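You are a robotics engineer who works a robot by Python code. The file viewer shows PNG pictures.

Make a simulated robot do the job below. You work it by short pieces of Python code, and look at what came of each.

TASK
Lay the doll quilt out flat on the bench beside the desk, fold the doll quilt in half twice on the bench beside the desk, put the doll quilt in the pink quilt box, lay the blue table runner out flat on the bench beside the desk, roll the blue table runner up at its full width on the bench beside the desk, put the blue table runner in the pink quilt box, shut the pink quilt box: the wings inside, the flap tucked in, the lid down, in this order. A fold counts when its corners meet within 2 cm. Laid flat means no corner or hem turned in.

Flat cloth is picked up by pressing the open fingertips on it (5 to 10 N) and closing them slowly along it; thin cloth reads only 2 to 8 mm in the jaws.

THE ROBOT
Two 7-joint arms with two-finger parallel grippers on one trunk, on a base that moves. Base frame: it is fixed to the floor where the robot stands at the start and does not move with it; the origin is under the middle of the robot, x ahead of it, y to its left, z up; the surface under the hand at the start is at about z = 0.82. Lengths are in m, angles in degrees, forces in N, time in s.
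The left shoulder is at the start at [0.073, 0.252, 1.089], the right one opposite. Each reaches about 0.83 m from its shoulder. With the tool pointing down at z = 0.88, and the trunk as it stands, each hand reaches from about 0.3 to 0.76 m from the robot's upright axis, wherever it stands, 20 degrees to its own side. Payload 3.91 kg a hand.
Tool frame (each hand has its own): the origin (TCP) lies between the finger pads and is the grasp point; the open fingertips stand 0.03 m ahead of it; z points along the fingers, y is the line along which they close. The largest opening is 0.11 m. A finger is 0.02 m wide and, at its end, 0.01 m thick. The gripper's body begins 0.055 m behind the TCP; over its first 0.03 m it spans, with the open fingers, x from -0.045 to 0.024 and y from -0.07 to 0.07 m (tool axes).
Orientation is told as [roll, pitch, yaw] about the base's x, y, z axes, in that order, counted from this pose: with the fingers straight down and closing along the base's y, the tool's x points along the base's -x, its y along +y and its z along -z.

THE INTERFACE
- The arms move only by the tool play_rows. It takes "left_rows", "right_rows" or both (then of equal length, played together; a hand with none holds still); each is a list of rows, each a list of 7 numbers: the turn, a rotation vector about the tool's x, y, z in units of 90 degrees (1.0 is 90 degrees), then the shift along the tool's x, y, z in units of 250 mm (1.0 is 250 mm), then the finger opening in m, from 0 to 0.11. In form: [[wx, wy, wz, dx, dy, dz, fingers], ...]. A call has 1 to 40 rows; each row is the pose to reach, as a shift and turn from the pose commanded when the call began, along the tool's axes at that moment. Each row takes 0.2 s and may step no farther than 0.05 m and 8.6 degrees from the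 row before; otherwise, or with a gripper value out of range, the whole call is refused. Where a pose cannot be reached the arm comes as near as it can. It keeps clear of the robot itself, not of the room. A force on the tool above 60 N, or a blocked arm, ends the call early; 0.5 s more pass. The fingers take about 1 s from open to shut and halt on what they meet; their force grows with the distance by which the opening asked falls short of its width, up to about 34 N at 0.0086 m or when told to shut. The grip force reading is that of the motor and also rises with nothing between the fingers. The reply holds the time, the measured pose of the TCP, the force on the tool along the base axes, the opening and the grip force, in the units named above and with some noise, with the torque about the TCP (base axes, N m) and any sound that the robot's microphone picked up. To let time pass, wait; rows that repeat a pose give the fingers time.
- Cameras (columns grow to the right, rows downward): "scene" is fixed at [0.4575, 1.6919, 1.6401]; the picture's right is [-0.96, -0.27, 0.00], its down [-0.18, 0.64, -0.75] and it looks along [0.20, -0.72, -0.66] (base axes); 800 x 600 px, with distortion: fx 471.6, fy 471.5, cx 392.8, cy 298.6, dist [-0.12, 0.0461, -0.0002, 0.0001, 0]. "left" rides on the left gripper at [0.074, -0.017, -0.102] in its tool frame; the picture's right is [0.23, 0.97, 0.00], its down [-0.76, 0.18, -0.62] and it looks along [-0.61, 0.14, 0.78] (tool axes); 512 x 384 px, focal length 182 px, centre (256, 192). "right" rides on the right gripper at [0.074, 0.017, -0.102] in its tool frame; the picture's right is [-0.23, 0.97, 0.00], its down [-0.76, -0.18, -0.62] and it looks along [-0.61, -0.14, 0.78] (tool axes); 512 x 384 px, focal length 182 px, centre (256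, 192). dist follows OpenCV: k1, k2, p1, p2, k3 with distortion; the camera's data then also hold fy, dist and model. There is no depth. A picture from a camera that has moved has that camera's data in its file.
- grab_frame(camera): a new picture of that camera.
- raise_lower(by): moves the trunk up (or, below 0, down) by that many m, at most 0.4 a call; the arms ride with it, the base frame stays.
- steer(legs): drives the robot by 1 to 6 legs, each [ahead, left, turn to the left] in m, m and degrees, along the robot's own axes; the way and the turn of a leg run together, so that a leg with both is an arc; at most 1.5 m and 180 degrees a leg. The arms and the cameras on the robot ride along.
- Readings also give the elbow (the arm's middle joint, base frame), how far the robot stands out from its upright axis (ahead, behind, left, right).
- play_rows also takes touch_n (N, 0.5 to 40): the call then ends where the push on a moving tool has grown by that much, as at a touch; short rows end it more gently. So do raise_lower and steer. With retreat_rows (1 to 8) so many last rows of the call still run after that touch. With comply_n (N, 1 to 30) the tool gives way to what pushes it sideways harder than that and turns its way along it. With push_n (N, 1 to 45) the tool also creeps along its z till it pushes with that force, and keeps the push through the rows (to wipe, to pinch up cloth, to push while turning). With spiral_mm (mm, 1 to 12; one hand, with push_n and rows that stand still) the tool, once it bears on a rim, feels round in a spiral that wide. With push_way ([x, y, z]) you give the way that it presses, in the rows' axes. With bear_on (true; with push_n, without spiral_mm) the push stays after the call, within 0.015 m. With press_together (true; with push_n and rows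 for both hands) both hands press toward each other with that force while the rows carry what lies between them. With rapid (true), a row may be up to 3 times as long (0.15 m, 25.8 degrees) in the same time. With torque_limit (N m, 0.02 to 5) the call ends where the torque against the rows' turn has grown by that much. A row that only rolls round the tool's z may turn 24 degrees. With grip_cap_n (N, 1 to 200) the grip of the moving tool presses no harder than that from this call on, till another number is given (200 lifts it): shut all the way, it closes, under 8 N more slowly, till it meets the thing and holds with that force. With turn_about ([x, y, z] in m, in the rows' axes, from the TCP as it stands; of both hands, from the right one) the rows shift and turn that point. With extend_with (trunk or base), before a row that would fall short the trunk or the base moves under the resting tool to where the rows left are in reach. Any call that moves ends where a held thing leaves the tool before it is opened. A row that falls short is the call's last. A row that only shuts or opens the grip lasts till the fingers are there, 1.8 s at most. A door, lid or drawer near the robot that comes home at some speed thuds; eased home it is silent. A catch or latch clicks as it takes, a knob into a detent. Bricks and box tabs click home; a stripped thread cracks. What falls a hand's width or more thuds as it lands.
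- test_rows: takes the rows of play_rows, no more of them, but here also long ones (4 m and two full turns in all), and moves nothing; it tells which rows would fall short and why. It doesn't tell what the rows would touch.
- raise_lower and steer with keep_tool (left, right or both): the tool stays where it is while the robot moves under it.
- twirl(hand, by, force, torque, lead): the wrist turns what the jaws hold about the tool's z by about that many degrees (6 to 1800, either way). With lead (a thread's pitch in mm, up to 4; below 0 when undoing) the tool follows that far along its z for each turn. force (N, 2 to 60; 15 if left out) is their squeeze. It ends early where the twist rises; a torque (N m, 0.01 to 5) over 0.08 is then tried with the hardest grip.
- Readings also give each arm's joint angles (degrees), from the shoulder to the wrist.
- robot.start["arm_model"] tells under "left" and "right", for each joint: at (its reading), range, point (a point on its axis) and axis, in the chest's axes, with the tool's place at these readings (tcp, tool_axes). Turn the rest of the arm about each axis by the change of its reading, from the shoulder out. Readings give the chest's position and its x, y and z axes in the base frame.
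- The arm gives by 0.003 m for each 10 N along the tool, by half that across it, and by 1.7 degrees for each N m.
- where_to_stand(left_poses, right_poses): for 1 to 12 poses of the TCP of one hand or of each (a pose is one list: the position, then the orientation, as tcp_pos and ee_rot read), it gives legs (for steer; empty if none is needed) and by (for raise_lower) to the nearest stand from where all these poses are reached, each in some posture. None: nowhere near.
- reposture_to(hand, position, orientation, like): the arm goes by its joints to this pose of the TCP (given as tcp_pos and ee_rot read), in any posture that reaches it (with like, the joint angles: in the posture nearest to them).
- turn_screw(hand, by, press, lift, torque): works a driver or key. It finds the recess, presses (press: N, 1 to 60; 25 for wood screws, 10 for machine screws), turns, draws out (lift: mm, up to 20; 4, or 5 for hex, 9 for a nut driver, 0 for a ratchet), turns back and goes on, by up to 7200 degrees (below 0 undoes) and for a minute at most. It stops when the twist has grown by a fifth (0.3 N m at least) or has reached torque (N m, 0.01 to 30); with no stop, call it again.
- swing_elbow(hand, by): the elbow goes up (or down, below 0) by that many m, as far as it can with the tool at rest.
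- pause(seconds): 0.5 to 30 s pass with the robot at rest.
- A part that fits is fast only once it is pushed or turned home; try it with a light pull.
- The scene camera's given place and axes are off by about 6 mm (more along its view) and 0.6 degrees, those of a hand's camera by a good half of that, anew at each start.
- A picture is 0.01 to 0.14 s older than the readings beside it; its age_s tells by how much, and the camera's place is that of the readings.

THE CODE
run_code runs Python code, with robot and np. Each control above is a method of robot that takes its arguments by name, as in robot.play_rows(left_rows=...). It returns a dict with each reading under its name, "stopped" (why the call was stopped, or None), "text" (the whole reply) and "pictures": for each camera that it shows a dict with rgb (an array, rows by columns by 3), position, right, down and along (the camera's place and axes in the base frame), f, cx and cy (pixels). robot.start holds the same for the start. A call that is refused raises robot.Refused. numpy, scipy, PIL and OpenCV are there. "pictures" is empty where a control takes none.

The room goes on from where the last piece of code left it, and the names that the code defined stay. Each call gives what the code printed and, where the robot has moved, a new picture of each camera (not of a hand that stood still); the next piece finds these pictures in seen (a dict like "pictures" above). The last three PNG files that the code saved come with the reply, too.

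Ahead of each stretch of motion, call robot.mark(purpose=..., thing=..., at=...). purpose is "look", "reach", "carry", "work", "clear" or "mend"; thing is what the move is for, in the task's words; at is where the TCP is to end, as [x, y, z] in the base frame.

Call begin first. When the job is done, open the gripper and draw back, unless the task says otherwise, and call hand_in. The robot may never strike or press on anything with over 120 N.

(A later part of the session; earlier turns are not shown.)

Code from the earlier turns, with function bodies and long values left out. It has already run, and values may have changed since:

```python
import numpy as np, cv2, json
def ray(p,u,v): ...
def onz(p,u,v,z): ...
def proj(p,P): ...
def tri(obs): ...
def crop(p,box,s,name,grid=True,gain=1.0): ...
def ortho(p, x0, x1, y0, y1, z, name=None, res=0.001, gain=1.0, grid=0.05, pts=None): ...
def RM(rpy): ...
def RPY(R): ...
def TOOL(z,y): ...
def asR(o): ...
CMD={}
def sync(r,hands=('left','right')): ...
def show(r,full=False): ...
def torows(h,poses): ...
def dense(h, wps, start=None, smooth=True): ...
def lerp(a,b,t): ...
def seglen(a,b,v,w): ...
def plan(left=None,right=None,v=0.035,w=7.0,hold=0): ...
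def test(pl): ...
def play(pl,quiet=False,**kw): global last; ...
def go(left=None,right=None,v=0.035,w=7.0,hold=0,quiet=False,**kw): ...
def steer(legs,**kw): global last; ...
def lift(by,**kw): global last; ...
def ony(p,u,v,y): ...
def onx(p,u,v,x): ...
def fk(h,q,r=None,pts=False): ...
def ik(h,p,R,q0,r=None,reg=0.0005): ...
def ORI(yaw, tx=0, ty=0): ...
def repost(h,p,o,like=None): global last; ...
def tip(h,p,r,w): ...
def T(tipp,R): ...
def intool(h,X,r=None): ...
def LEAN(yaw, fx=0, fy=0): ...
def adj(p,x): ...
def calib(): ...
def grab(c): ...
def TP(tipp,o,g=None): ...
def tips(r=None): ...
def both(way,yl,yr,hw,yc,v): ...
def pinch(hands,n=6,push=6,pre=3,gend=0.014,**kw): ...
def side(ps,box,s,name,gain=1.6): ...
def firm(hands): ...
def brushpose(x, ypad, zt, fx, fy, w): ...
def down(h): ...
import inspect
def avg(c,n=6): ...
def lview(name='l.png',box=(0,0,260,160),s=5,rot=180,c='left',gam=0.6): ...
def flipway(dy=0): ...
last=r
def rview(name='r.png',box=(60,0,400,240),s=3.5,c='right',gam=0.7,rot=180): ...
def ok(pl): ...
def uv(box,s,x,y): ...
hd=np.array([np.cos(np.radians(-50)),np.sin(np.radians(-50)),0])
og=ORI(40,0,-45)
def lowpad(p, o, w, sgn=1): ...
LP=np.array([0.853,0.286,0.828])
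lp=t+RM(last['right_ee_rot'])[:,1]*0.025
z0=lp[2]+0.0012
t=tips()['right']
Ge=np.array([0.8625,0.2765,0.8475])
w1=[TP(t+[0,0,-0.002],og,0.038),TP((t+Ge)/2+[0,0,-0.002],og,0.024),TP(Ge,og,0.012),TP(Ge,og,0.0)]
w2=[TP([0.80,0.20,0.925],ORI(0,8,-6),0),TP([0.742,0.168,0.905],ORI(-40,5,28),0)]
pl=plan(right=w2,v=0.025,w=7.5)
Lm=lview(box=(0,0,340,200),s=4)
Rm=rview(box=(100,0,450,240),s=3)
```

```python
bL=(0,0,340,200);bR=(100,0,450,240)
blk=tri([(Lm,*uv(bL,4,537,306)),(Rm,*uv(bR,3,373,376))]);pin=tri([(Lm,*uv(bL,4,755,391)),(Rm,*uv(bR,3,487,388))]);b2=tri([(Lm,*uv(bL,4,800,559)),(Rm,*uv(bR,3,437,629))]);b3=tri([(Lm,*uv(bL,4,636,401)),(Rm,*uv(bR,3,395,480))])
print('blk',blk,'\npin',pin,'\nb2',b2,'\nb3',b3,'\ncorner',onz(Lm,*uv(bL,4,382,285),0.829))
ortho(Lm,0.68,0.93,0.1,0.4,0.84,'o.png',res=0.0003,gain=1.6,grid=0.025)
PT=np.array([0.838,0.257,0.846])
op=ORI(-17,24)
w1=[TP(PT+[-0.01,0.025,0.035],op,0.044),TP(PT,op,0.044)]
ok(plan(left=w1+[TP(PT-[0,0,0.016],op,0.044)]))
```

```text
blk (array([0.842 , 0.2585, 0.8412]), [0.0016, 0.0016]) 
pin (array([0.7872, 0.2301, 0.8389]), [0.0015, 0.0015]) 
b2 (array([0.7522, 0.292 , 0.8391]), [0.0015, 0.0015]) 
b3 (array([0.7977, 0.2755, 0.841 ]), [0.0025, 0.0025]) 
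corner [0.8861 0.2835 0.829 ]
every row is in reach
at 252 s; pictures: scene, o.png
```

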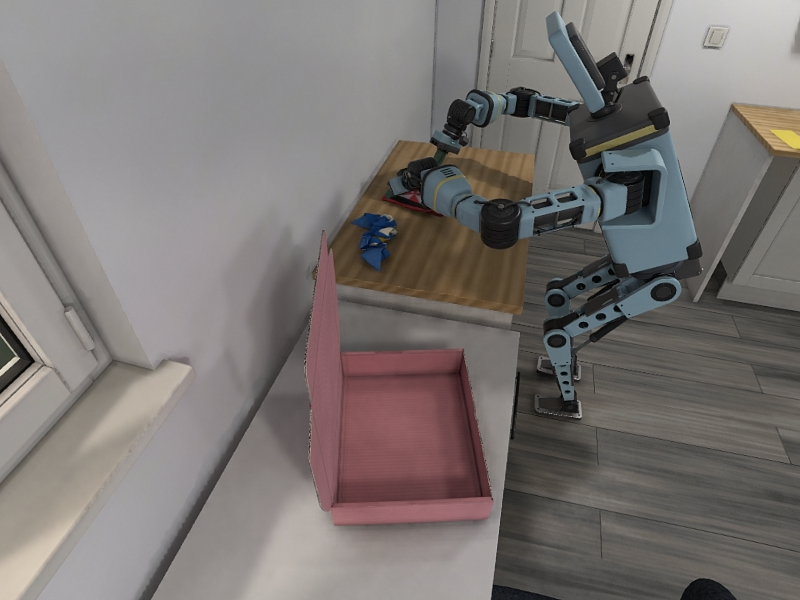

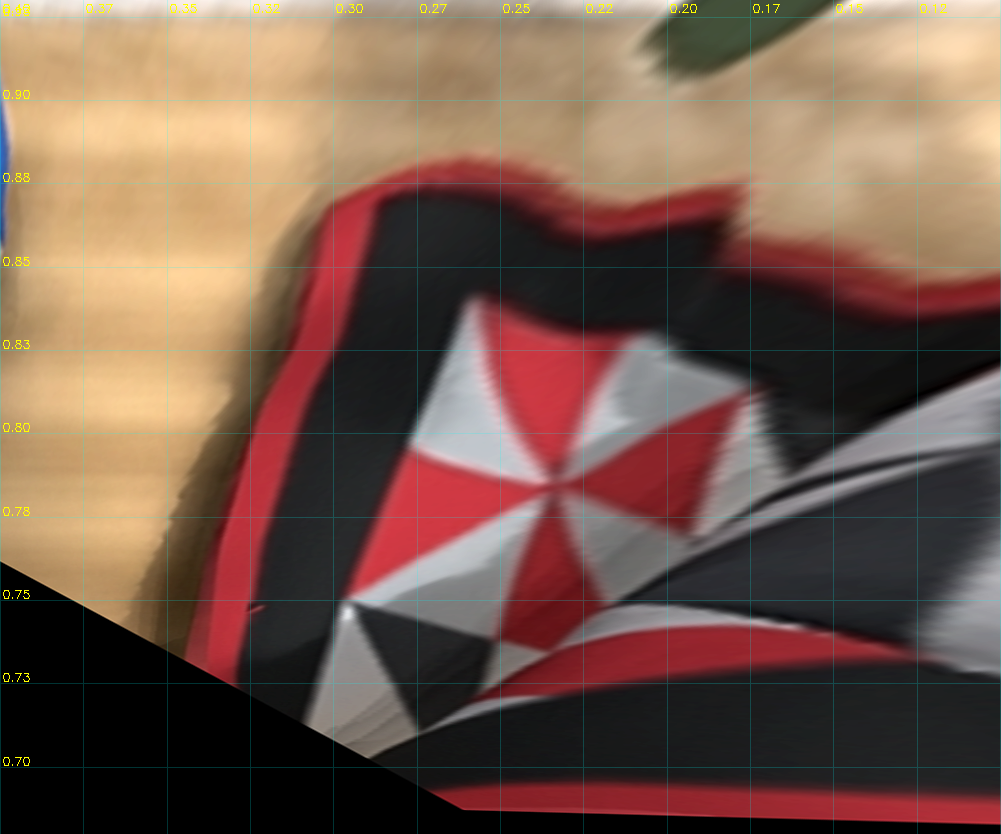

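```python
PT=np.array([0.849,0.252,0.846]);op=ORI(-19,25)
w1=[TP(PT+[-0.008,0.03,0.035],op,0.044),TP(PT,op,0.044)]
pl=plan(left=w1,v=0.03)
if ok(plan(left=w1+[TP(PT-[0,0,0.016],op,0.044)])):
    robot.mark(purpose='mend',thing='doll quilt',at=[float(x) for x in T(PT-[0,0,0.012],op)])
    r=play(pl)
    r=go(left=[TP(PT-[0,0,0.02],op,0.044)],v=0.01,touch_n=4);print(tips())
    r=pinch(['left'],n=6,push=6,pre=2,gend=0.012,push_way=down('left'));print(tips())
Ln=rview(c='left',box=(100,0,420,240),s=4,name='l.png')
```

```text
every row is in reach
t 253.8 stopped: None
  left [0.837, 0.2574, 0.8727] [0.1, -24.9, -19.0] F [0.7, -0.1, -0.4] w 0.0437 gf 0.0 q [114.6, -4.1, -83.1, 37.6, 70.3, -66.6, 24.4]
  right [0.7313, 0.1576, 0.9307] [27.9, -5.1, -39.9] F [0.5, 0.1, 0.6] w 0.0024 gf 34.0 q [117.8, 33.5, -83.6, 92.1, 78.7, -67.9, 98.5]
  | left joints allow a turn about the tool's z of: [190.0, -150.0]
  | stops so far: 1
t 255.6 stopped: stopped in row 2 (left hand): the force on the tool changed by as much as was asked; the commanded pose now lies on the row's line, as far along as the tool got
  left [0.8366, 0.2568, 0.86] [-0.1, -25.2, -18.8] F [1.2, 0.2, 3.0] w 0.0439 gf 0.0 q [113.3, -4.3, -82.9, 37.0, 69.4, -65.5, 24.3]
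  right [0.731, 0.1576, 0.9307] [27.9, -5.1, -39.9] F [0.1, -0.6, -0.1] w 0.0024 gf 34.4 q [117.8, 33.5, -83.6, 92.1, 78.7, -67.9, 98.5]
  | left joints allow a turn about the tool's z of: [190.0, -150.0]
  | stops so far: 1
  | stopped in row 2 (left hand): the force on the tool changed by as much as was asked; the commanded pose now lies on the row's line, as far along as the tool got
{'left': array([0.8487, 0.2526, 0.8329]), 'right': array([0.7418, 0.1669, 0.9043])}
t 258.1 stopped: None
  left [0.8379, 0.2557, 0.8601] [-0.3, -24.9, -19.2] F [-0.7, 0.1, 6.6] w 0.0108 gf 25.8 q [113.2, -4.7, -82.5, 36.1, 69.7, -65.4, 23.2]
  right [0.7315, 0.1583, 0.9303] [27.9, -5.1, -39.9] F [0.0, -0.2, 0.5] w 0.0024 gf 34.2 q [117.8, 33.5, -83.6, 92.1, 78.7, -67.9, 98.5]
  | left joints allow a turn about the tool's z of: [190.0, -150.0]
  | stops so far: 1
{'left': array([0.8498, 0.2514, 0.8329]), 'right': array([0.7423, 0.1676, 0.9039])}
at 258 s; pictures: scene, left, l.png
```

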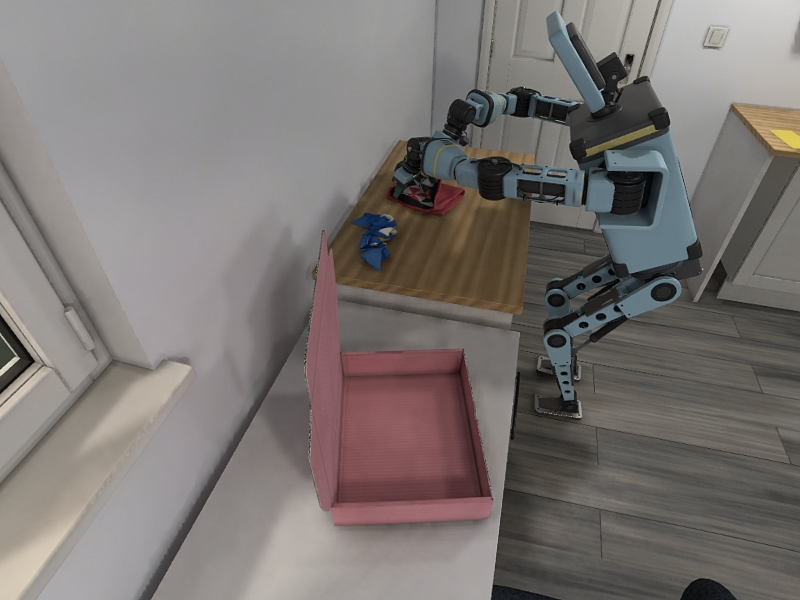

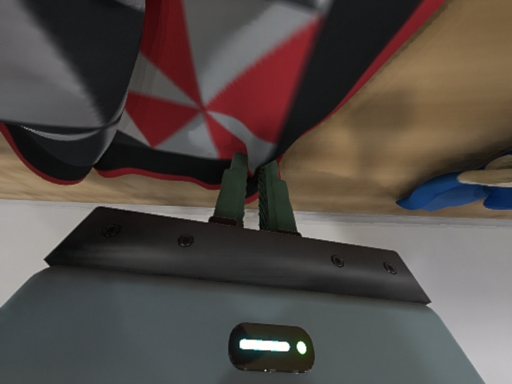

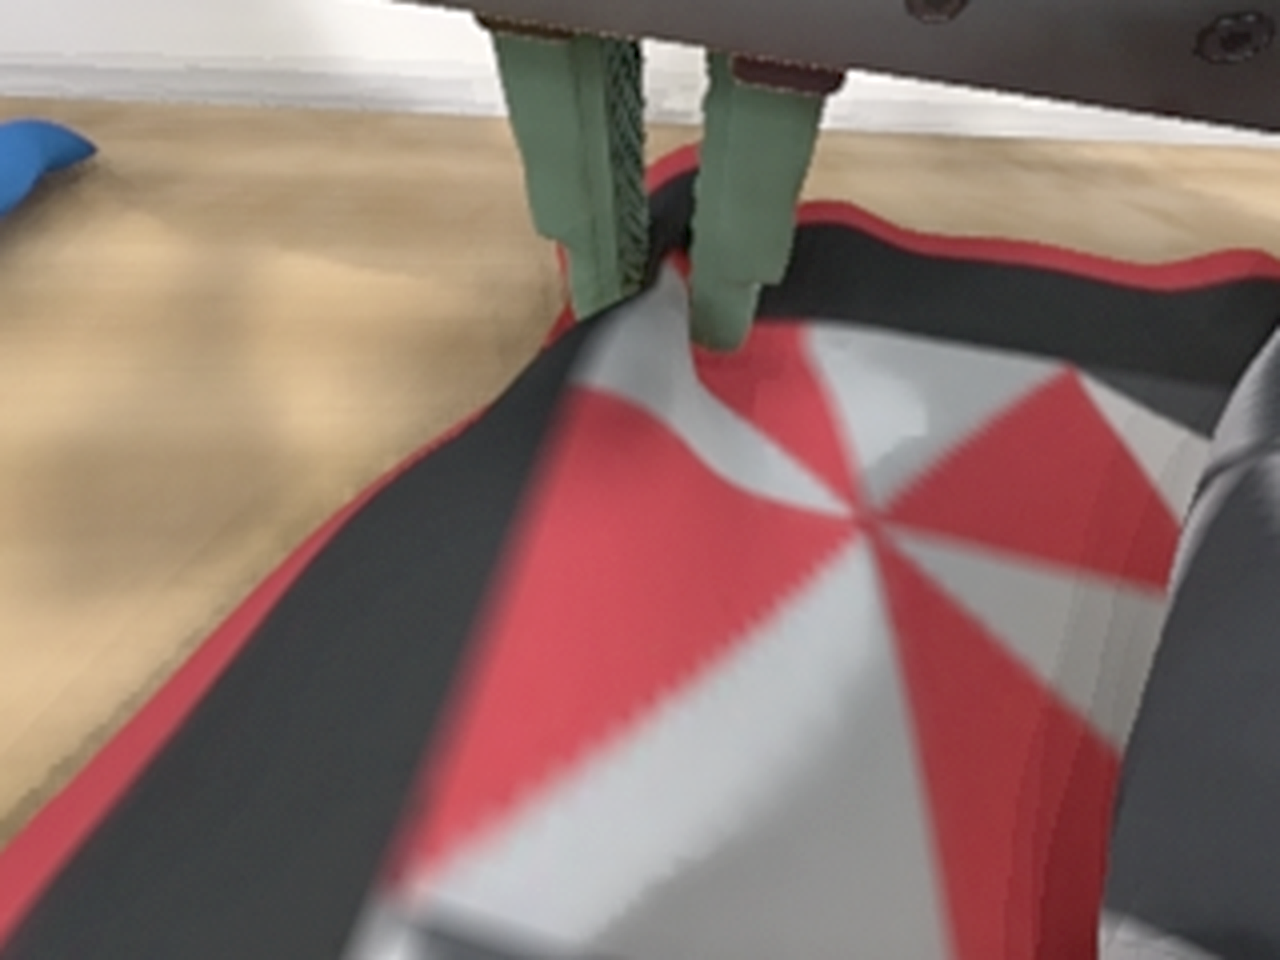

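```python
t=tips()['left']
w1=[TP(t+[0,0,0.01],op,0),TP(t+[-0.005,-0.008,0.045],op,0)]
robot.mark(purpose='mend',thing='doll quilt',at=[float(x) for x in w1[-1][0]])
r=go(left=w1,v=0.012,grip_cap_n=30)
Ln=rview(c='left',box=(100,0,420,240),s=4,name='l.png');Rn=rview(box=(200,0,450,240),s=4);Sn=avg('scene',4);crop(Sn,(370,160,480,225),10,'s.png',gain=1.6)
```

```text
t 259.6 stopped: None
  left [0.8315, 0.2488, 0.9017] [0.4, -24.9, -19.0] F [0.1, 0.0, -0.7] w 0.0106 gf 25.0 q [116.6, -4.3, -81.0, 39.4, 69.2, -70.1, 25.8]
  right [0.732, 0.1585, 0.93] [27.9, -5.1, -39.9] F [0.0, 0.9, 0.2] w 0.0024 gf 34.0 q [117.8, 33.5, -83.6, 92.1, 78.7, -67.9, 98.5]
  | left joints allow a turn about the tool's z of: [200.0, -150.0]
  | stops so far: 1
at 260 s; pictures: scene, left, l.png, r.png, s.png
```

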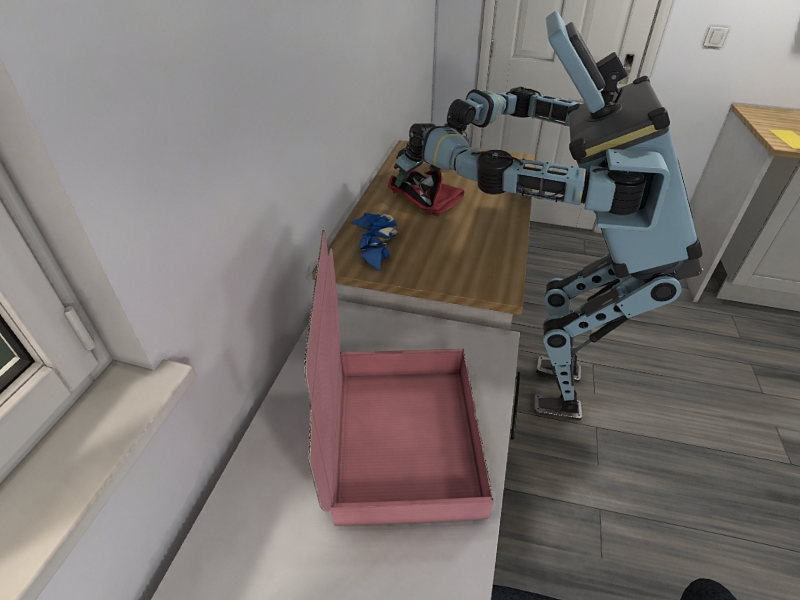

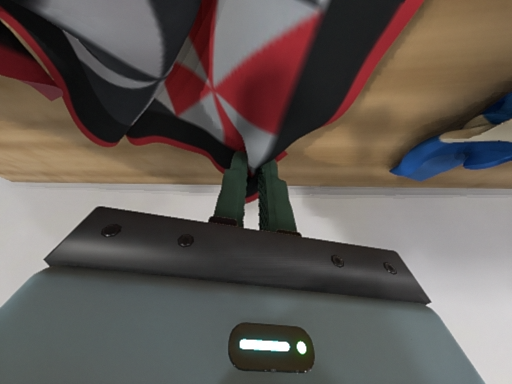

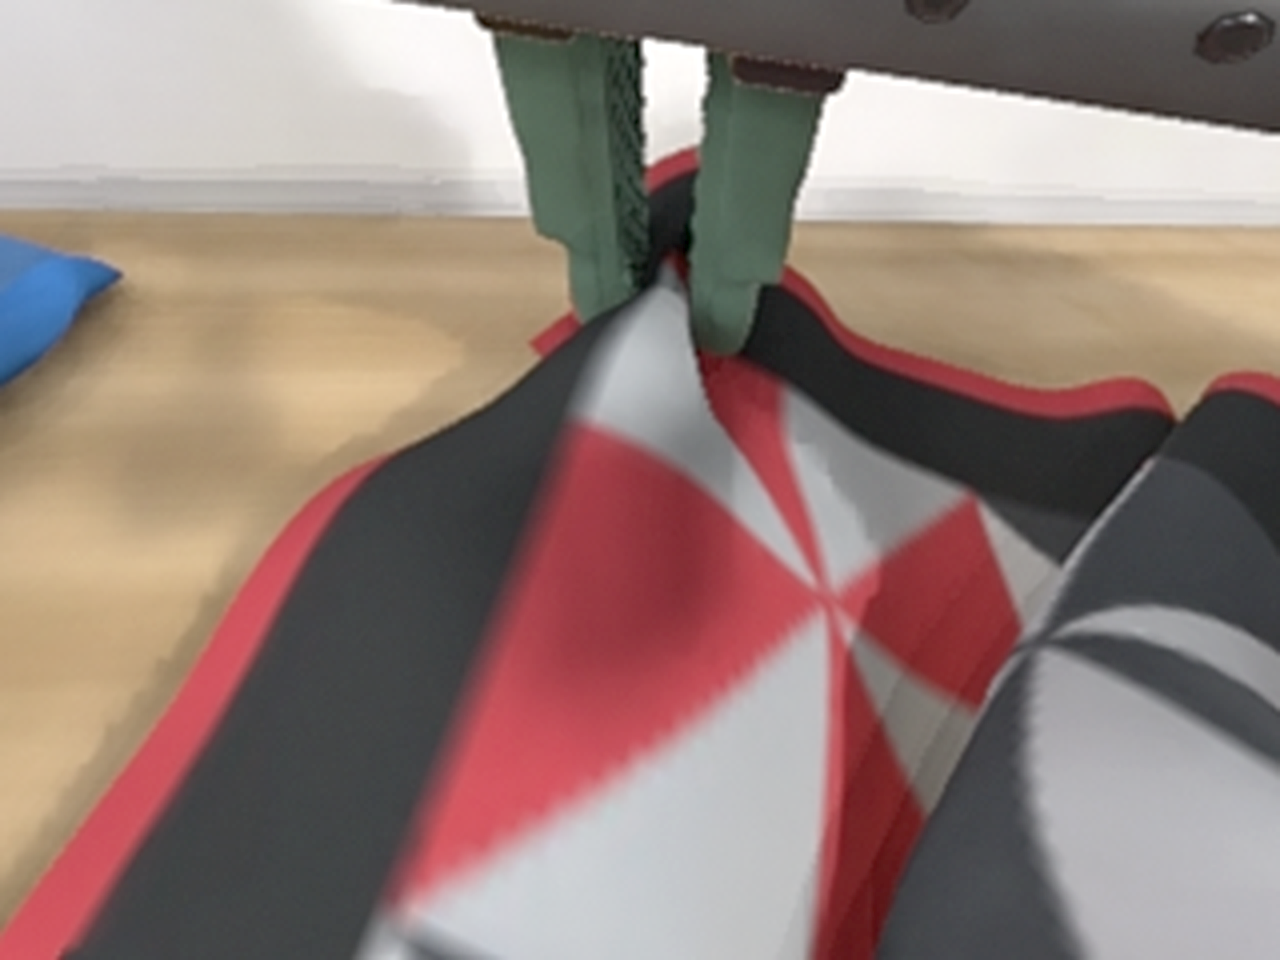

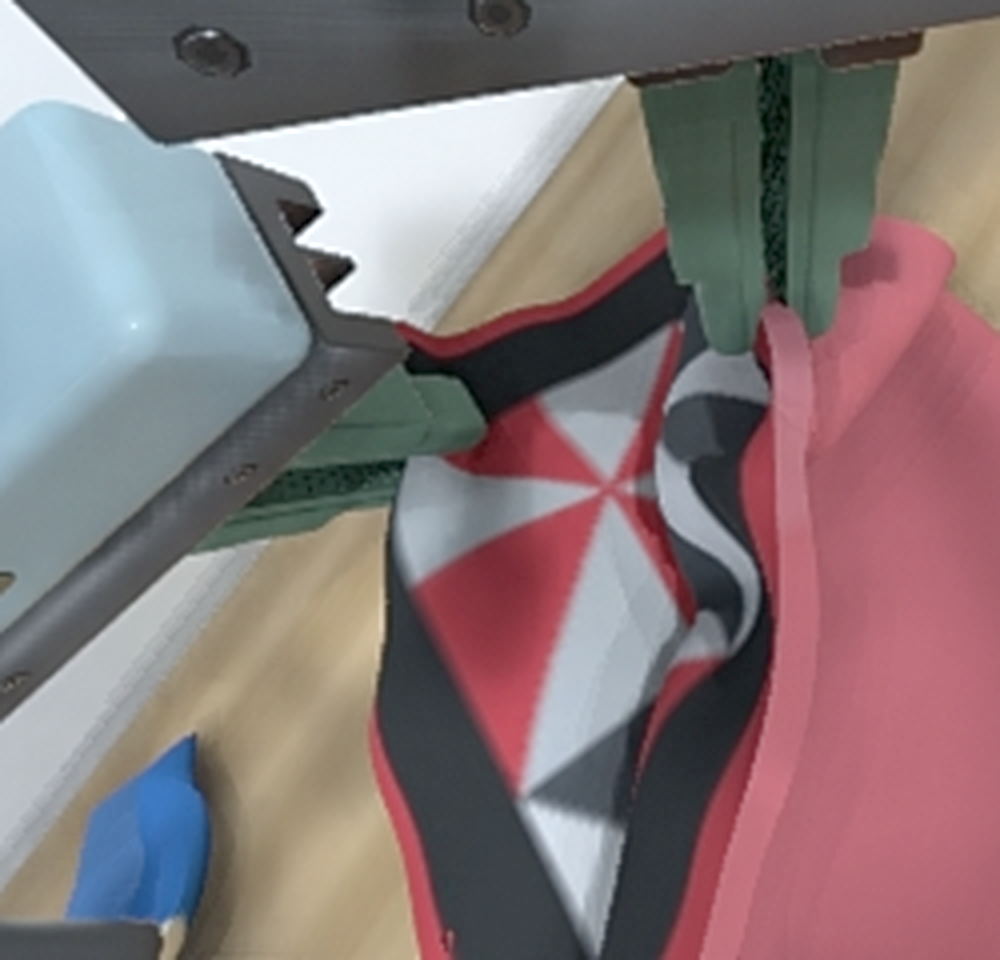

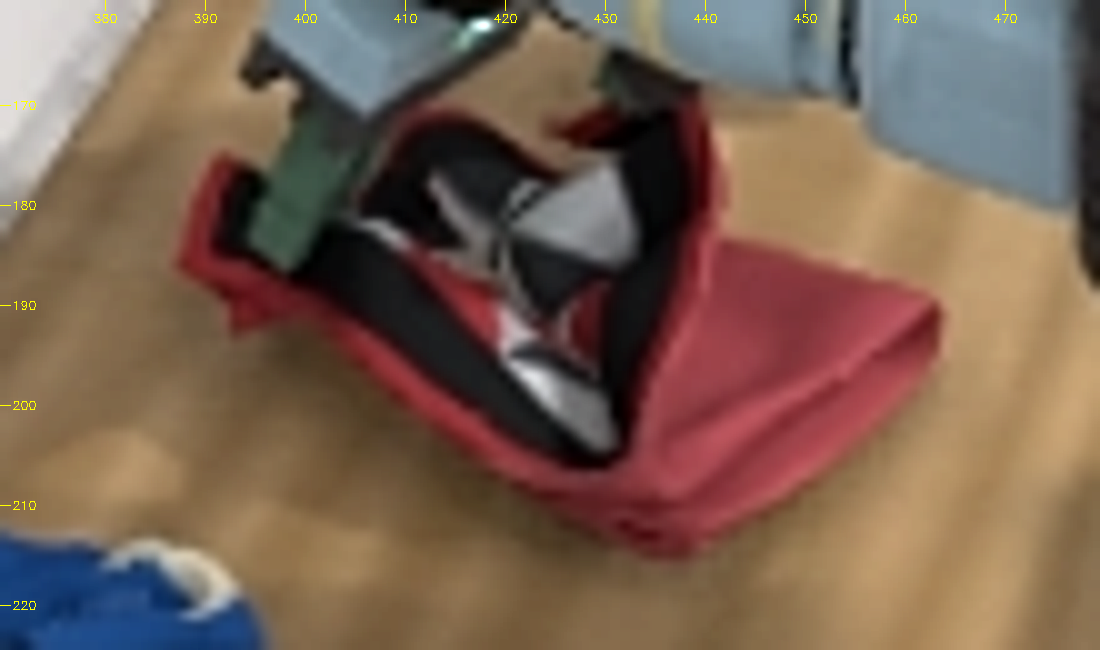

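```python
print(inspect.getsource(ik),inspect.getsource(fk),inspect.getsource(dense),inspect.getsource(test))
print(robot.start['arm_model']['left'])
dx=np.array([0.16,0,0])
t=tips()['left']
wl=[TP([0.80,0.235,0.98],ORI(-10,28),0),TP([0.74,0.22,1.10],ORI(20,30),0),TP([0.72,0.20,1.17],ORI(60,30),0),TP(np.array([0.58,0.18,1.14])+dx,ORI(105,30),0),TP(np.array([0.51,0.29,0.96])+dx,ORI(107,28),0),TP(np.array([0.42,0.41,0.85])+dx,ORI(109,25),0)]
for n in range(1,7):
    print(n,robot.test_rows(left_rows=torows('left',wl[:n]))['text'][:300])
```

```text
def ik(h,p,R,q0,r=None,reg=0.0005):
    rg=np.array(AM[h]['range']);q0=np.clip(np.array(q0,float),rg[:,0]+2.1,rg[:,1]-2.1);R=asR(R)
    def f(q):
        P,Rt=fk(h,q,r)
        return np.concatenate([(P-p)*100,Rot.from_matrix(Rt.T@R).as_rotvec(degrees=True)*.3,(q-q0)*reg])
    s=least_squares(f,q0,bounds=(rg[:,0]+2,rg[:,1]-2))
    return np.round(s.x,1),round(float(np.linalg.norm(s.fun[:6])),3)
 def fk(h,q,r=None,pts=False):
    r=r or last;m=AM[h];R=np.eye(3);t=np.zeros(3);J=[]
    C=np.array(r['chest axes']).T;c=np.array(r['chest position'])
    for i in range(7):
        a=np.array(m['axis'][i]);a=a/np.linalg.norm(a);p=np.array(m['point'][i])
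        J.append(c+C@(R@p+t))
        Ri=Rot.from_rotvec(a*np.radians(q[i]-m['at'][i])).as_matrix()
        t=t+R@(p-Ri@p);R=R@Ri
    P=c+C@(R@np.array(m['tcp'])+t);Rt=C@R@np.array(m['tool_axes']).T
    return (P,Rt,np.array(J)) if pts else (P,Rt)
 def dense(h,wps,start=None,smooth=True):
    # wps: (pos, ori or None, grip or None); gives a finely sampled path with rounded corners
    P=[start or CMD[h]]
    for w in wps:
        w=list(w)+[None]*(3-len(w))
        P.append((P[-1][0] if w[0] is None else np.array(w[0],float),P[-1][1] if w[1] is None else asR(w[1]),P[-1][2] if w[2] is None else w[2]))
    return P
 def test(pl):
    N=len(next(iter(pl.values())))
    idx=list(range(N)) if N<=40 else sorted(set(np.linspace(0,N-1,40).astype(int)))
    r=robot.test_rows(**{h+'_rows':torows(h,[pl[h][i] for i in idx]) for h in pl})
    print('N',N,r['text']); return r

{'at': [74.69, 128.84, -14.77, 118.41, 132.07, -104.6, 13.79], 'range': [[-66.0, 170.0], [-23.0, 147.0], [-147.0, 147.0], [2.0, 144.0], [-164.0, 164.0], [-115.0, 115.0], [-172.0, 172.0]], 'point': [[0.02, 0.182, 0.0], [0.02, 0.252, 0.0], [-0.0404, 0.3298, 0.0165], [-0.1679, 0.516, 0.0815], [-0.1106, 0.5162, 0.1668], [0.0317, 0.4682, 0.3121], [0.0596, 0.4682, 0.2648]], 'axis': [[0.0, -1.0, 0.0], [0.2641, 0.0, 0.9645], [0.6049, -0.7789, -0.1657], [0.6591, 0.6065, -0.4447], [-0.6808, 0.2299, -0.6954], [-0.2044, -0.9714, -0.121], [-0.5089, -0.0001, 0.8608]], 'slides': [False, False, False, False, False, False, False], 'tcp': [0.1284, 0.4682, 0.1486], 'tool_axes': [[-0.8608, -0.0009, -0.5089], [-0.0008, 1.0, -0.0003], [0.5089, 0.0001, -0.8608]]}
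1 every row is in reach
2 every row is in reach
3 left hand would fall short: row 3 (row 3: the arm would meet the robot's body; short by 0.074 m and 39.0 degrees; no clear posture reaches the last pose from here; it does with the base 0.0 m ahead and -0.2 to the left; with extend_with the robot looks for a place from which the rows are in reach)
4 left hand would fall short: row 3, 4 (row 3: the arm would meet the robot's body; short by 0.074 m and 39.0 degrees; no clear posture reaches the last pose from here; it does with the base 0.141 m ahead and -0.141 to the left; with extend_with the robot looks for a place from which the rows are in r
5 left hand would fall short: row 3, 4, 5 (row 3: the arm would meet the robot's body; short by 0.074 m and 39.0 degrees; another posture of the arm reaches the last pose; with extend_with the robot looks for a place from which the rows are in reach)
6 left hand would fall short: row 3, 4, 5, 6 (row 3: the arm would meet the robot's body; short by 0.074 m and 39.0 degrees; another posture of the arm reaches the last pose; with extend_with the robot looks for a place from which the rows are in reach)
at 260 s; pictures: scene
```

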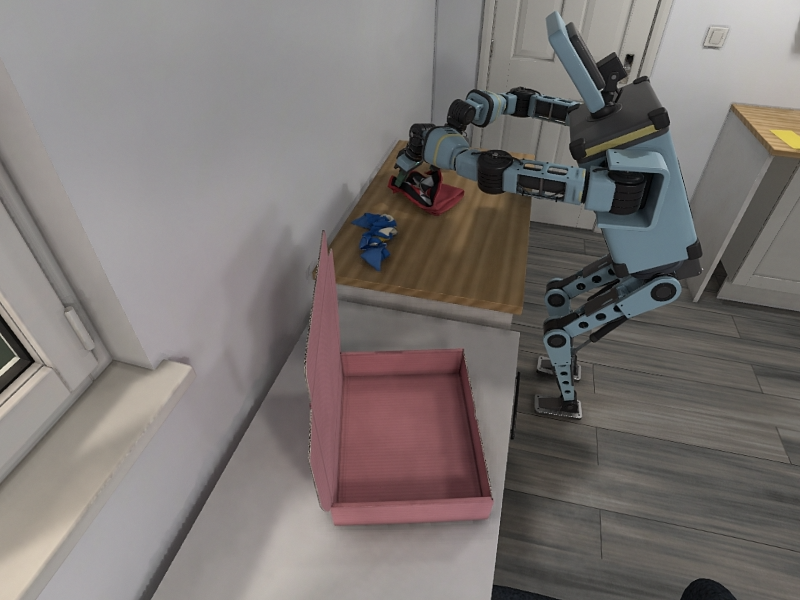

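```python
tr=tips()['right'];o=CMD['right'][1]
wr=[TP(tr,o,0.025),TP(tr+[-0.03,-0.05,0.05],o,0.04),TP([0.66,-0.04,1.0],ORI(-20,10,15),0.05)]
def chain(left=None,right=None,**kw):
    pl=plan(left=left,right=right,v=0.06,w=14)
    N=len(next(iter(pl.values())));idx=list(range(N)) if N<=40 else sorted(set(np.linspace(0,N-1,40).astype(int)))
    print(N,robot.test_rows(**{h+'_rows':torows(h,[pl[h][i] for i in idx]) for h in pl})['text'][:420])
dx=np.array([0.17,0,0])
wl=[CMD['left']]*3+[TP([0.80,0.24,0.98],LEAN(-10,28),0),TP([0.75,0.24,1.10],LEAN(25,32),0),TP([0.745,0.22,1.16],LEAN(95,35),0),TP(np.array([0.56,0.22,1.10])+dx,LEAN(105,25,8),0),TP(np.array([0.50,0.31,0.96])+dx,LEAN(107,8,15),0),TP(np.array([0.42,0.42,0.85])+dx,LEAN(109,-5,20),0)]
chain(left=wl,right=wr+[wr[-1]]*6)
q=last['left_joint angles']
for w_ in wl[3:]:
    q,e=ik('left',w_[0],w_[1],q);print(q,e)
```

```text
25 every row is in reach
[126.2  -0.7 -81.4  57.4  66.3 -85.1  47.5] 0.0
[134.6   1.5 -72.9  67.4  66.6 -97.5  86.6] 0.0
[ 137.    -5.3  -63.6   59.3   58.8 -102.8  151.6] 0.0
[ 133.7  -10.   -65.8   53.6   59.7 -109.5  159.9] 0.0
[ 123.7    6.6  -78.7   76.1   77.2 -113.   170. ] 1.094
[ 111.9   25.5  -83.1   95.7   82.  -113.   170. ] 3.132
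at 260 s; pictures: scene
```

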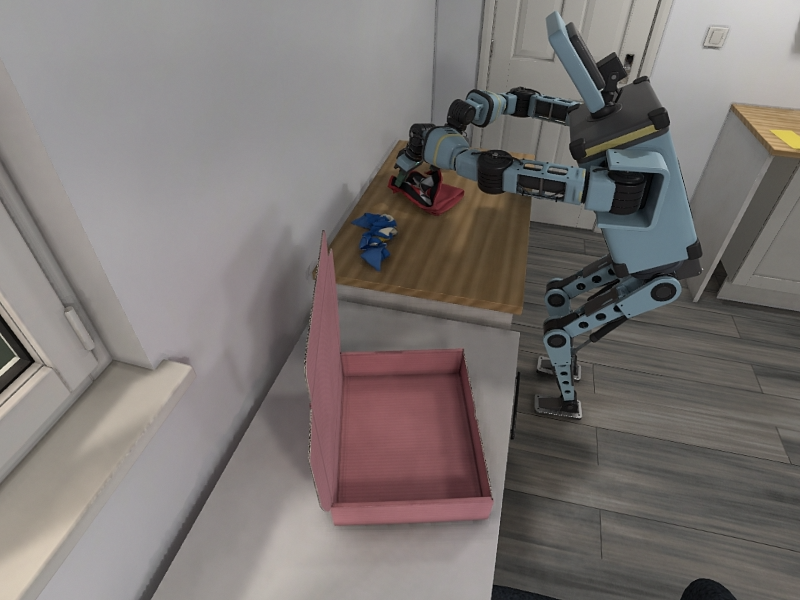

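```python
robot.mark(purpose='mend',thing='doll quilt',at=[0.56,0.22,1.18])
lw=[CMD['left'],CMD['left'],TP([0.82,0.24,0.93],LEAN(-15,27),0),TP([0.775,0.24,1.04],LEAN(10,30),0),TP([0.74,0.24,1.13],LEAN(50,34),0),TP([0.735,0.23,1.165],LEAN(92,38),0)]
rw=wr[:2]+[TP([0.68,0.04,0.98],ORI(-28,8,20),0.05),wr[2],wr[2],wr[2]]
pl=plan(left=lw,right=rw,v=0.03,w=7.5)
if ok(pl):
    r=play(pl)
    if not r['stopped']: r=steer([[-0.17,0,0]])
S=avg('scene',3);crop(S,(400,100,540,240),7,'s.png',gain=1.5);print(tips())
```

```text
every row is in reach
t 264.9 stopped: None
  left [0.7158, 0.2304, 1.1841] [-38.2, 1.1, 91.9] F [0.9, -0.2, -1.1] w 0.0083 gf 34.2 q [137.1, -1.3, -65.4, 68.2, 59.4, -103.2, 153.2]
  right [0.652, -0.0443, 1.0264] [15.0, -9.9, -20.3] F [-0.2, -0.3, -0.1] w 0.0501 gf 0.1 q [127.5, 59.8, -76.9, 102.1, 95.4, -89.7, 62.5]
  | left joints allow a turn about the tool's z of: [330.0, -20.0]
  | right joints allow a turn about the tool's z of: [110.0, -230.0]
  | stops so far: 1
t 267.2 stopped: None
  left [0.5424, 0.2293, 1.1836] [-38.1, 1.0, 91.6] F [-0.2, 0.4, -1.0] w 0.0083 gf 33.9 q [137.1, -1.4, -65.4, 68.1, 59.4, -103.2, 153.1]
  right [0.4796, -0.0443, 1.0275] [15.0, -9.9, -20.3] F [1.0, -0.3, -0.2] w 0.0501 gf 0.0 q [127.5, 59.8, -76.9, 102.1, 95.4, -89.7, 62.5]
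  | stops so far: 1
[-0.0609, 0.2661, -0.1] [0.636, 0.307, 0.315, 0.597]
{'left': array([0.5609, 0.2294, 1.16  ]), 'right': array([ 0.487 , -0.0387,  0.999 ])}
at 269 s; pictures: scene, right, left, s.png
```

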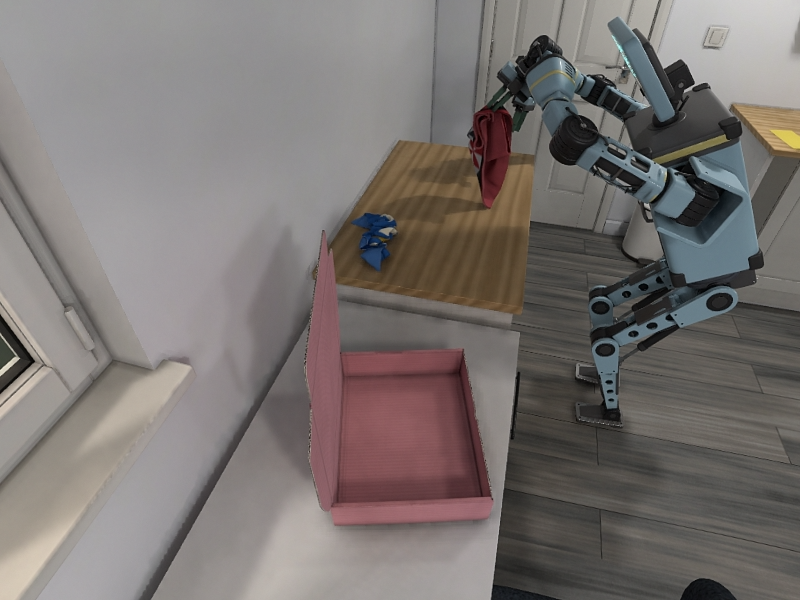

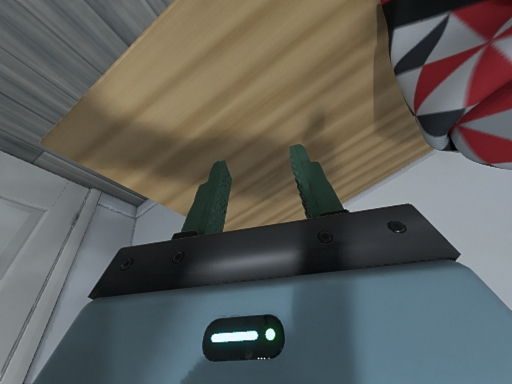

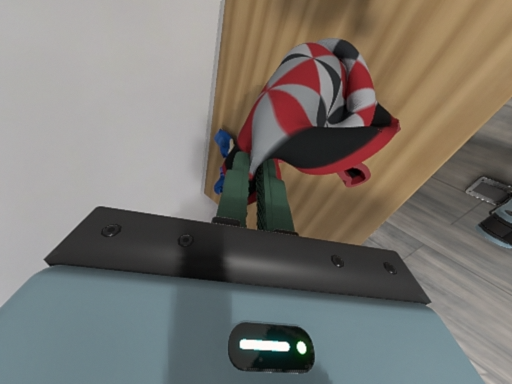

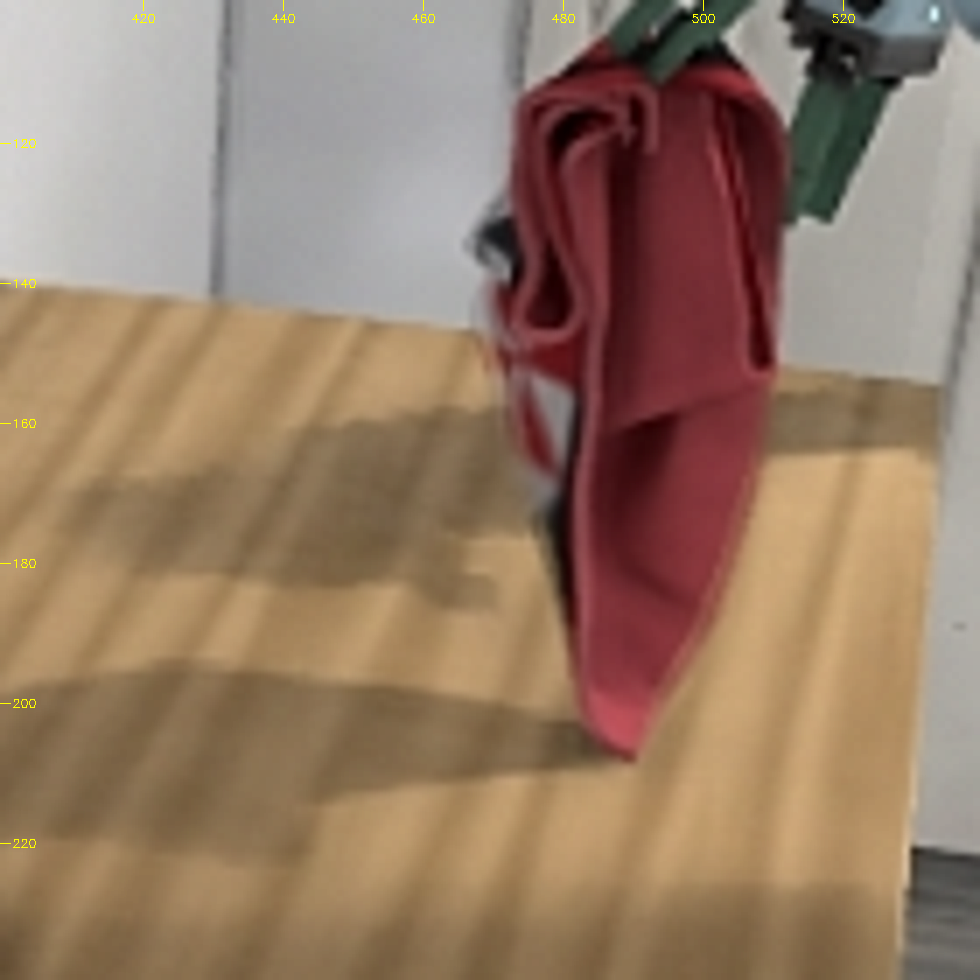

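```python
lw=[TP([0.55,0.24,1.22],LEAN(50,40),0),TP([0.53,0.25,1.285],LEAN(0,42),0)]
rw=[TP([0.49,0.02,0.975],ORI(30,50),0.06),TP([0.47,0.09,0.95],ORI(75,88),0.06)]
pl=plan(left=lw,right=rw,v=0.03,w=7.5)
print(min((p_+R_@np.array([0.074,0.017,-0.102]))[2] for p_,R_,g_ in pl['right']))
if ok(pl):
    robot.mark(purpose='mend',thing='doll quilt',at=[float(x) for x in rw[-1][0]])
    r=play(pl)
    S=avg('scene',3);crop(S,(420,40,560,240),5,'s.png',gain=1.5);print(tips())
    R1=rview(box=(0,0,512,300),s=2.5);L1=avg('left',2)
```

```text
0.880651812365317
every row is in reach
t 273.3 stopped: None
  left [0.5113, 0.2505, 1.3087] [-0.2, -42.1, -0.1] F [0.2, -1.0, 0.0] w 0.0068 gf 33.9 q [154.3, -0.9, -68.3, 59.0, 70.9, -103.6, 55.8]
  right [0.463, 0.0616, 0.9516] [-7.7, -88.1, 82.7] F [-0.6, -0.2, -0.5] w 0.0593 gf 0.0 q [67.6, 59.7, -42.4, 103.9, 149.3, -42.9, -82.3]
  | left joints allow a turn about the tool's z of: [230.0, -120.0]
  | right joints allow a turn about the tool's z of: [260.0, -110.0]
  | stops so far: 1
{'left': array([0.5314, 0.2504, 1.2864]), 'right': array([0.4708, 0.0906, 0.9506])}
at 275 s; pictures: scene, right, left, s.png, r.png
```

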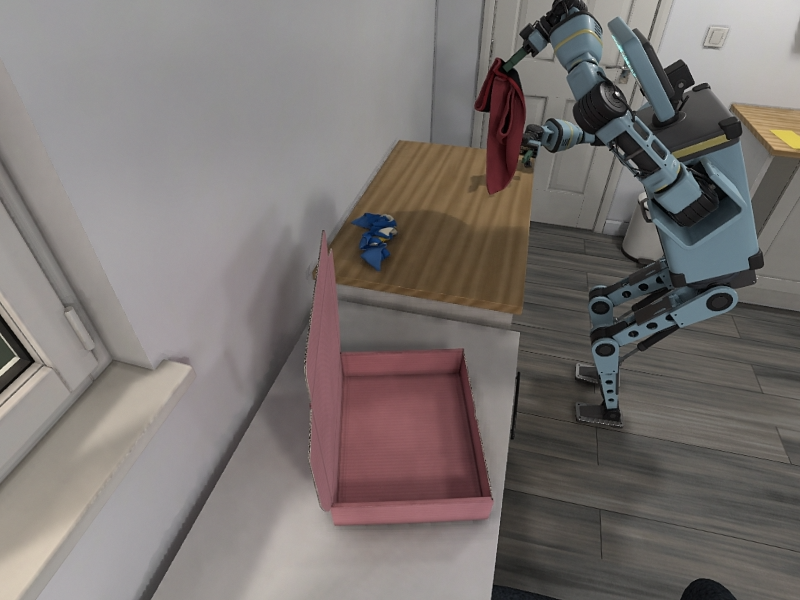

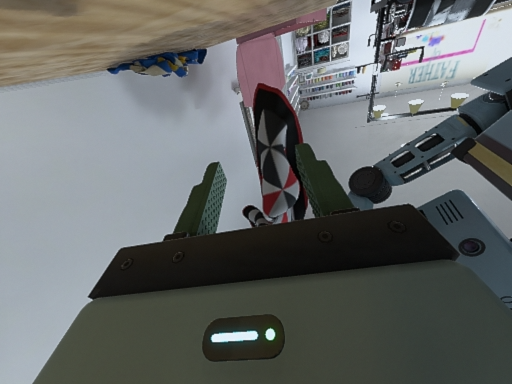

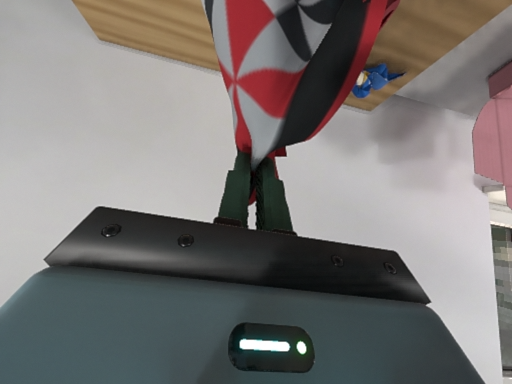

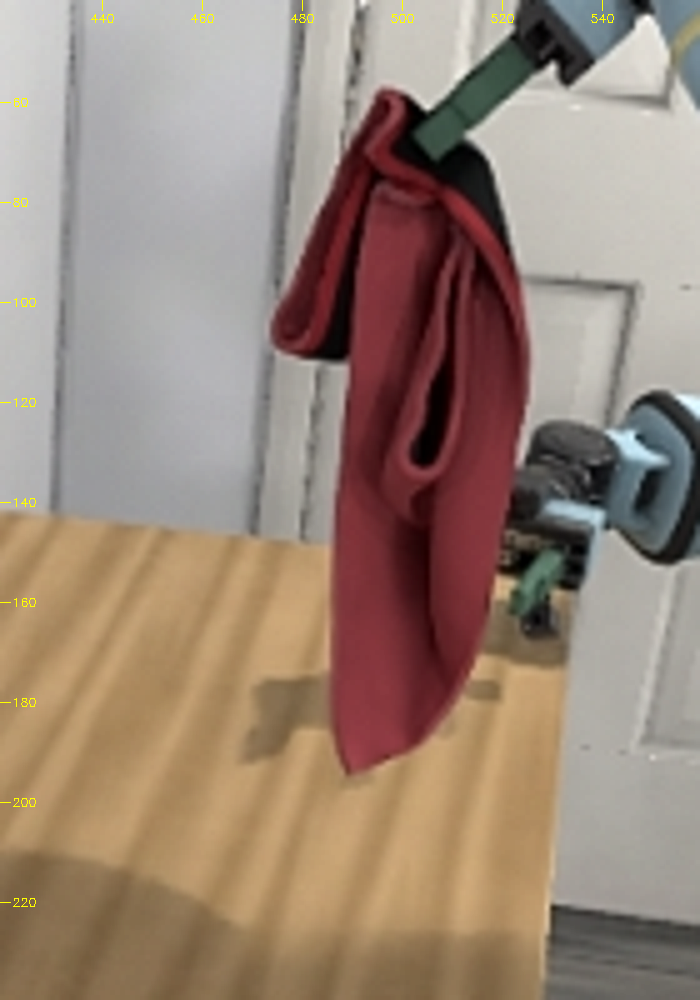

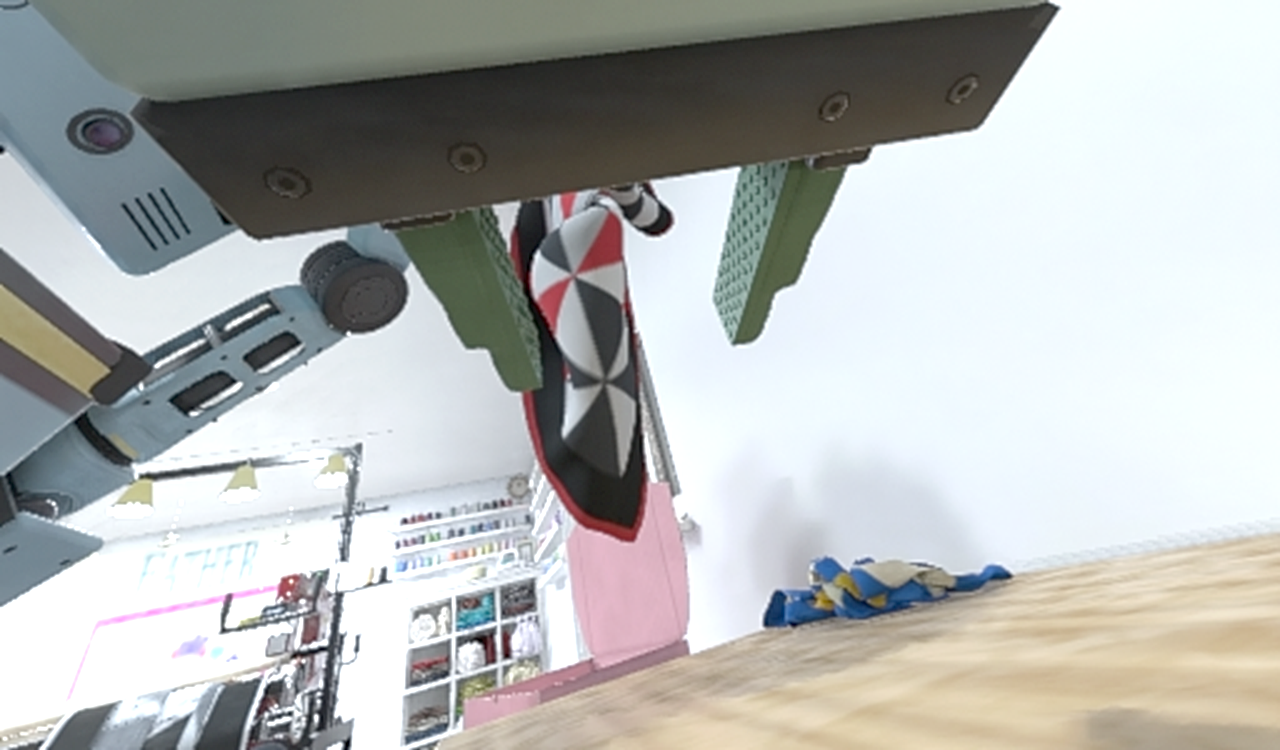

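```python
b=(0,0,512,300)
Kp=tri([(S,489.3,194.3),(R1,*uv(b,2.5,634,541))]);print('K',Kp)
def curve(pa,A,pb,B):
    # for each pixel of A (in pa), the nearest ray of polyline B (in pb)
    B=np.array(B,float);Bd=np.concatenate([np.linspace(B[i],B[i+1],20) for i in range(len(B)-1)])
    out=[]
    for a in A:
        c=[tri([(pa,*a),(pb,*q)]) for q in Bd];k=int(np.argmin([x[1][0] for x in c]));out.append(c[k]);print(a,c[k],k)
    return out
crop(S,(470,150,540,210),12,'s.png',gain=1.6);crop(R1,(230,60,330,180),8,'r.png',gain=1.6)
```

```text
K (array([0.5241, 0.3199, 0.9184]), [0.002, 0.002])
at 275 s; pictures: s.png, r.png
```

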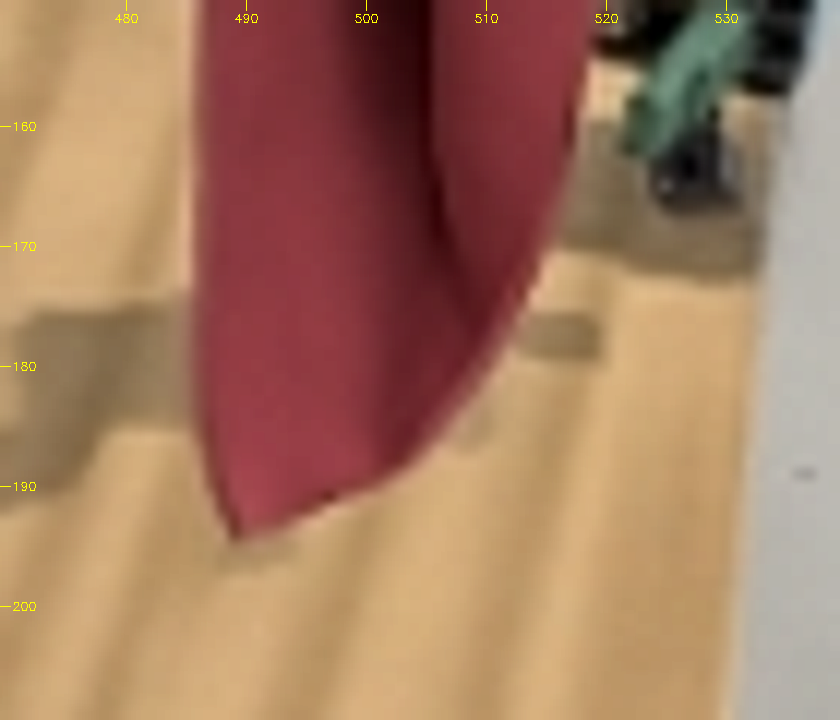

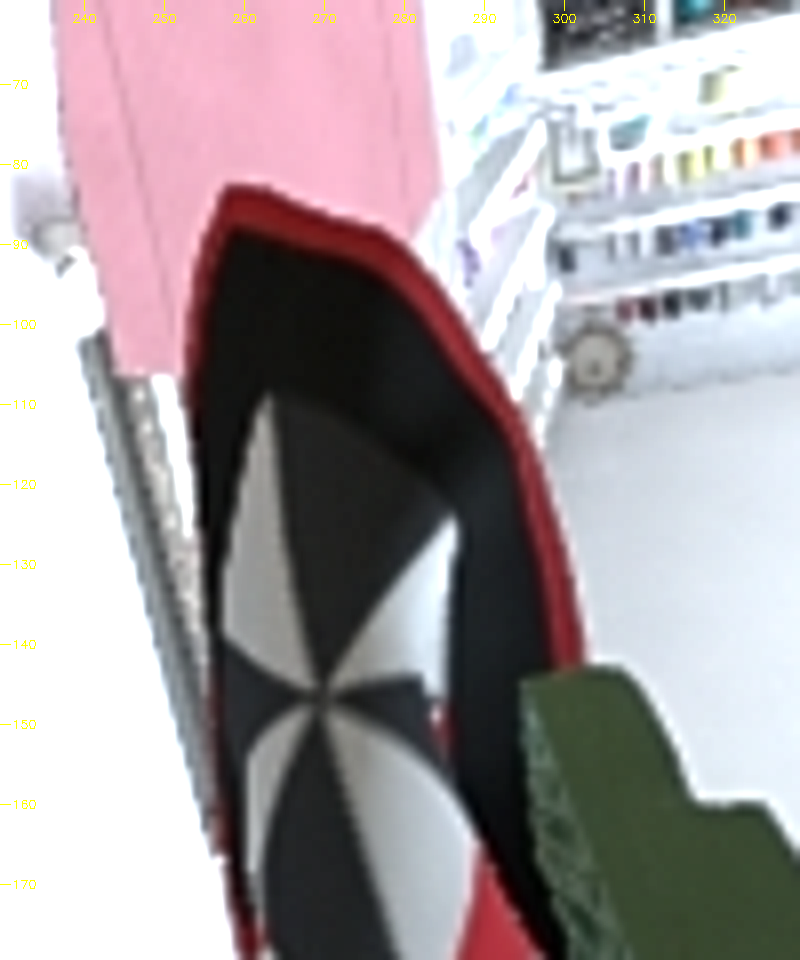

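```python
A=curve(R1,[(253,103),(254,125)],S,[(489,194),(486.5,186),(485.5,175),(485.5,150)])
B_=curve(R1,[(268,85.5),(278,88.5),(294,110)],S,[(489,194.5),(496,192),(503,189),(509,182),(515,170),(518,155)])
e1=A[0][0]-Kp[0];e2=B_[1][0]-Kp[0]
e1/=np.linalg.norm(e1);e2/=np.linalg.norm(e2);n=np.cross(e1,e2);print(e1,e2,n/np.linalg.norm(n),np.degrees(np.arccos(e1@e2)))
```

```text
(253, 103) (array([0.538 , 0.3173, 0.9463]), [0.0003, 0.0003]) 19
(254, 125) (array([0.5457, 0.3159, 0.9865]), [0.0001, 0.0001]) 41
(268, 85.5) (array([0.4971, 0.2862, 0.9201]), [0.0, 0.0]) 29
(278, 88.5) (array([0.4847, 0.2914, 0.9289]), [0.0018, 0.0018]) 39
(294, 110) (array([0.4818, 0.4355, 1.0024]), [0.0021, 0.0021]) 39
[ 0.4444 -0.0827  0.892 ] [-0.7922 -0.5727  0.2109] [ 0.4968 -0.8058 -0.3222] 96.69867099036401
at 275 s; pictures: none, as the robot has not moved
```

```python
for fx,fy in[(15,-38),(22,-33),(30,-28),(36,-20)]:
    lw=[TP([0.515,0.25,1.29],LEAN(-50,(42+fx)/2,fy/2),0),TP([0.49,0.25,1.29],LEAN(-100,fx,fy),0)]
    print(fx,fy,ik('left',lw[-1][0],lw[-1][1],last['left_joint angles']))
    pl=plan(left=lw,v=0.03,w=7.5)
    if ok(pl): break
robot.mark(purpose='mend',thing='doll quilt',at=[float(x) for x in lw[-1][0]])
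r=play(pl)
S=avg('scene',3);crop(S,(440,40,580,240),5,'s.png',gain=1.5);print(tips())
R1=avg('right',3);crop(R1,(170,40,370,230),5,'r.png',gain=1.4)
```

```text
15 -38 (array([ 141.5,    7.9,  -45.5,   61.3,   92.6, -100. ,  -36.5]), 0.0)
every row is in reach
t 277.9 stopped: None
  left [0.484, 0.2669, 1.3141] [24.2, -34.1, -107.4] F [0.4, -0.2, -0.4] w 0.0066 gf 34.0 q [143.2, 8.8, -49.2, 60.4, 96.1, -97.9, -36.8]
  right [0.4632, 0.0615, 0.9516] [-5.8, -88.1, 81.0] F [-0.7, -0.2, -0.5] w 0.0593 gf 0.0 q [67.6, 59.7, -42.5, 103.8, 149.2, -42.8, -82.2]
  | left joints allow a turn about the tool's z of: [130.0, -210.0]
  | stops so far: 1
{'left': array([0.4911, 0.2486, 1.2914]), 'right': array([0.4709, 0.0905, 0.9506])}
at 281 s; pictures: scene, left, s.png, r.png
```

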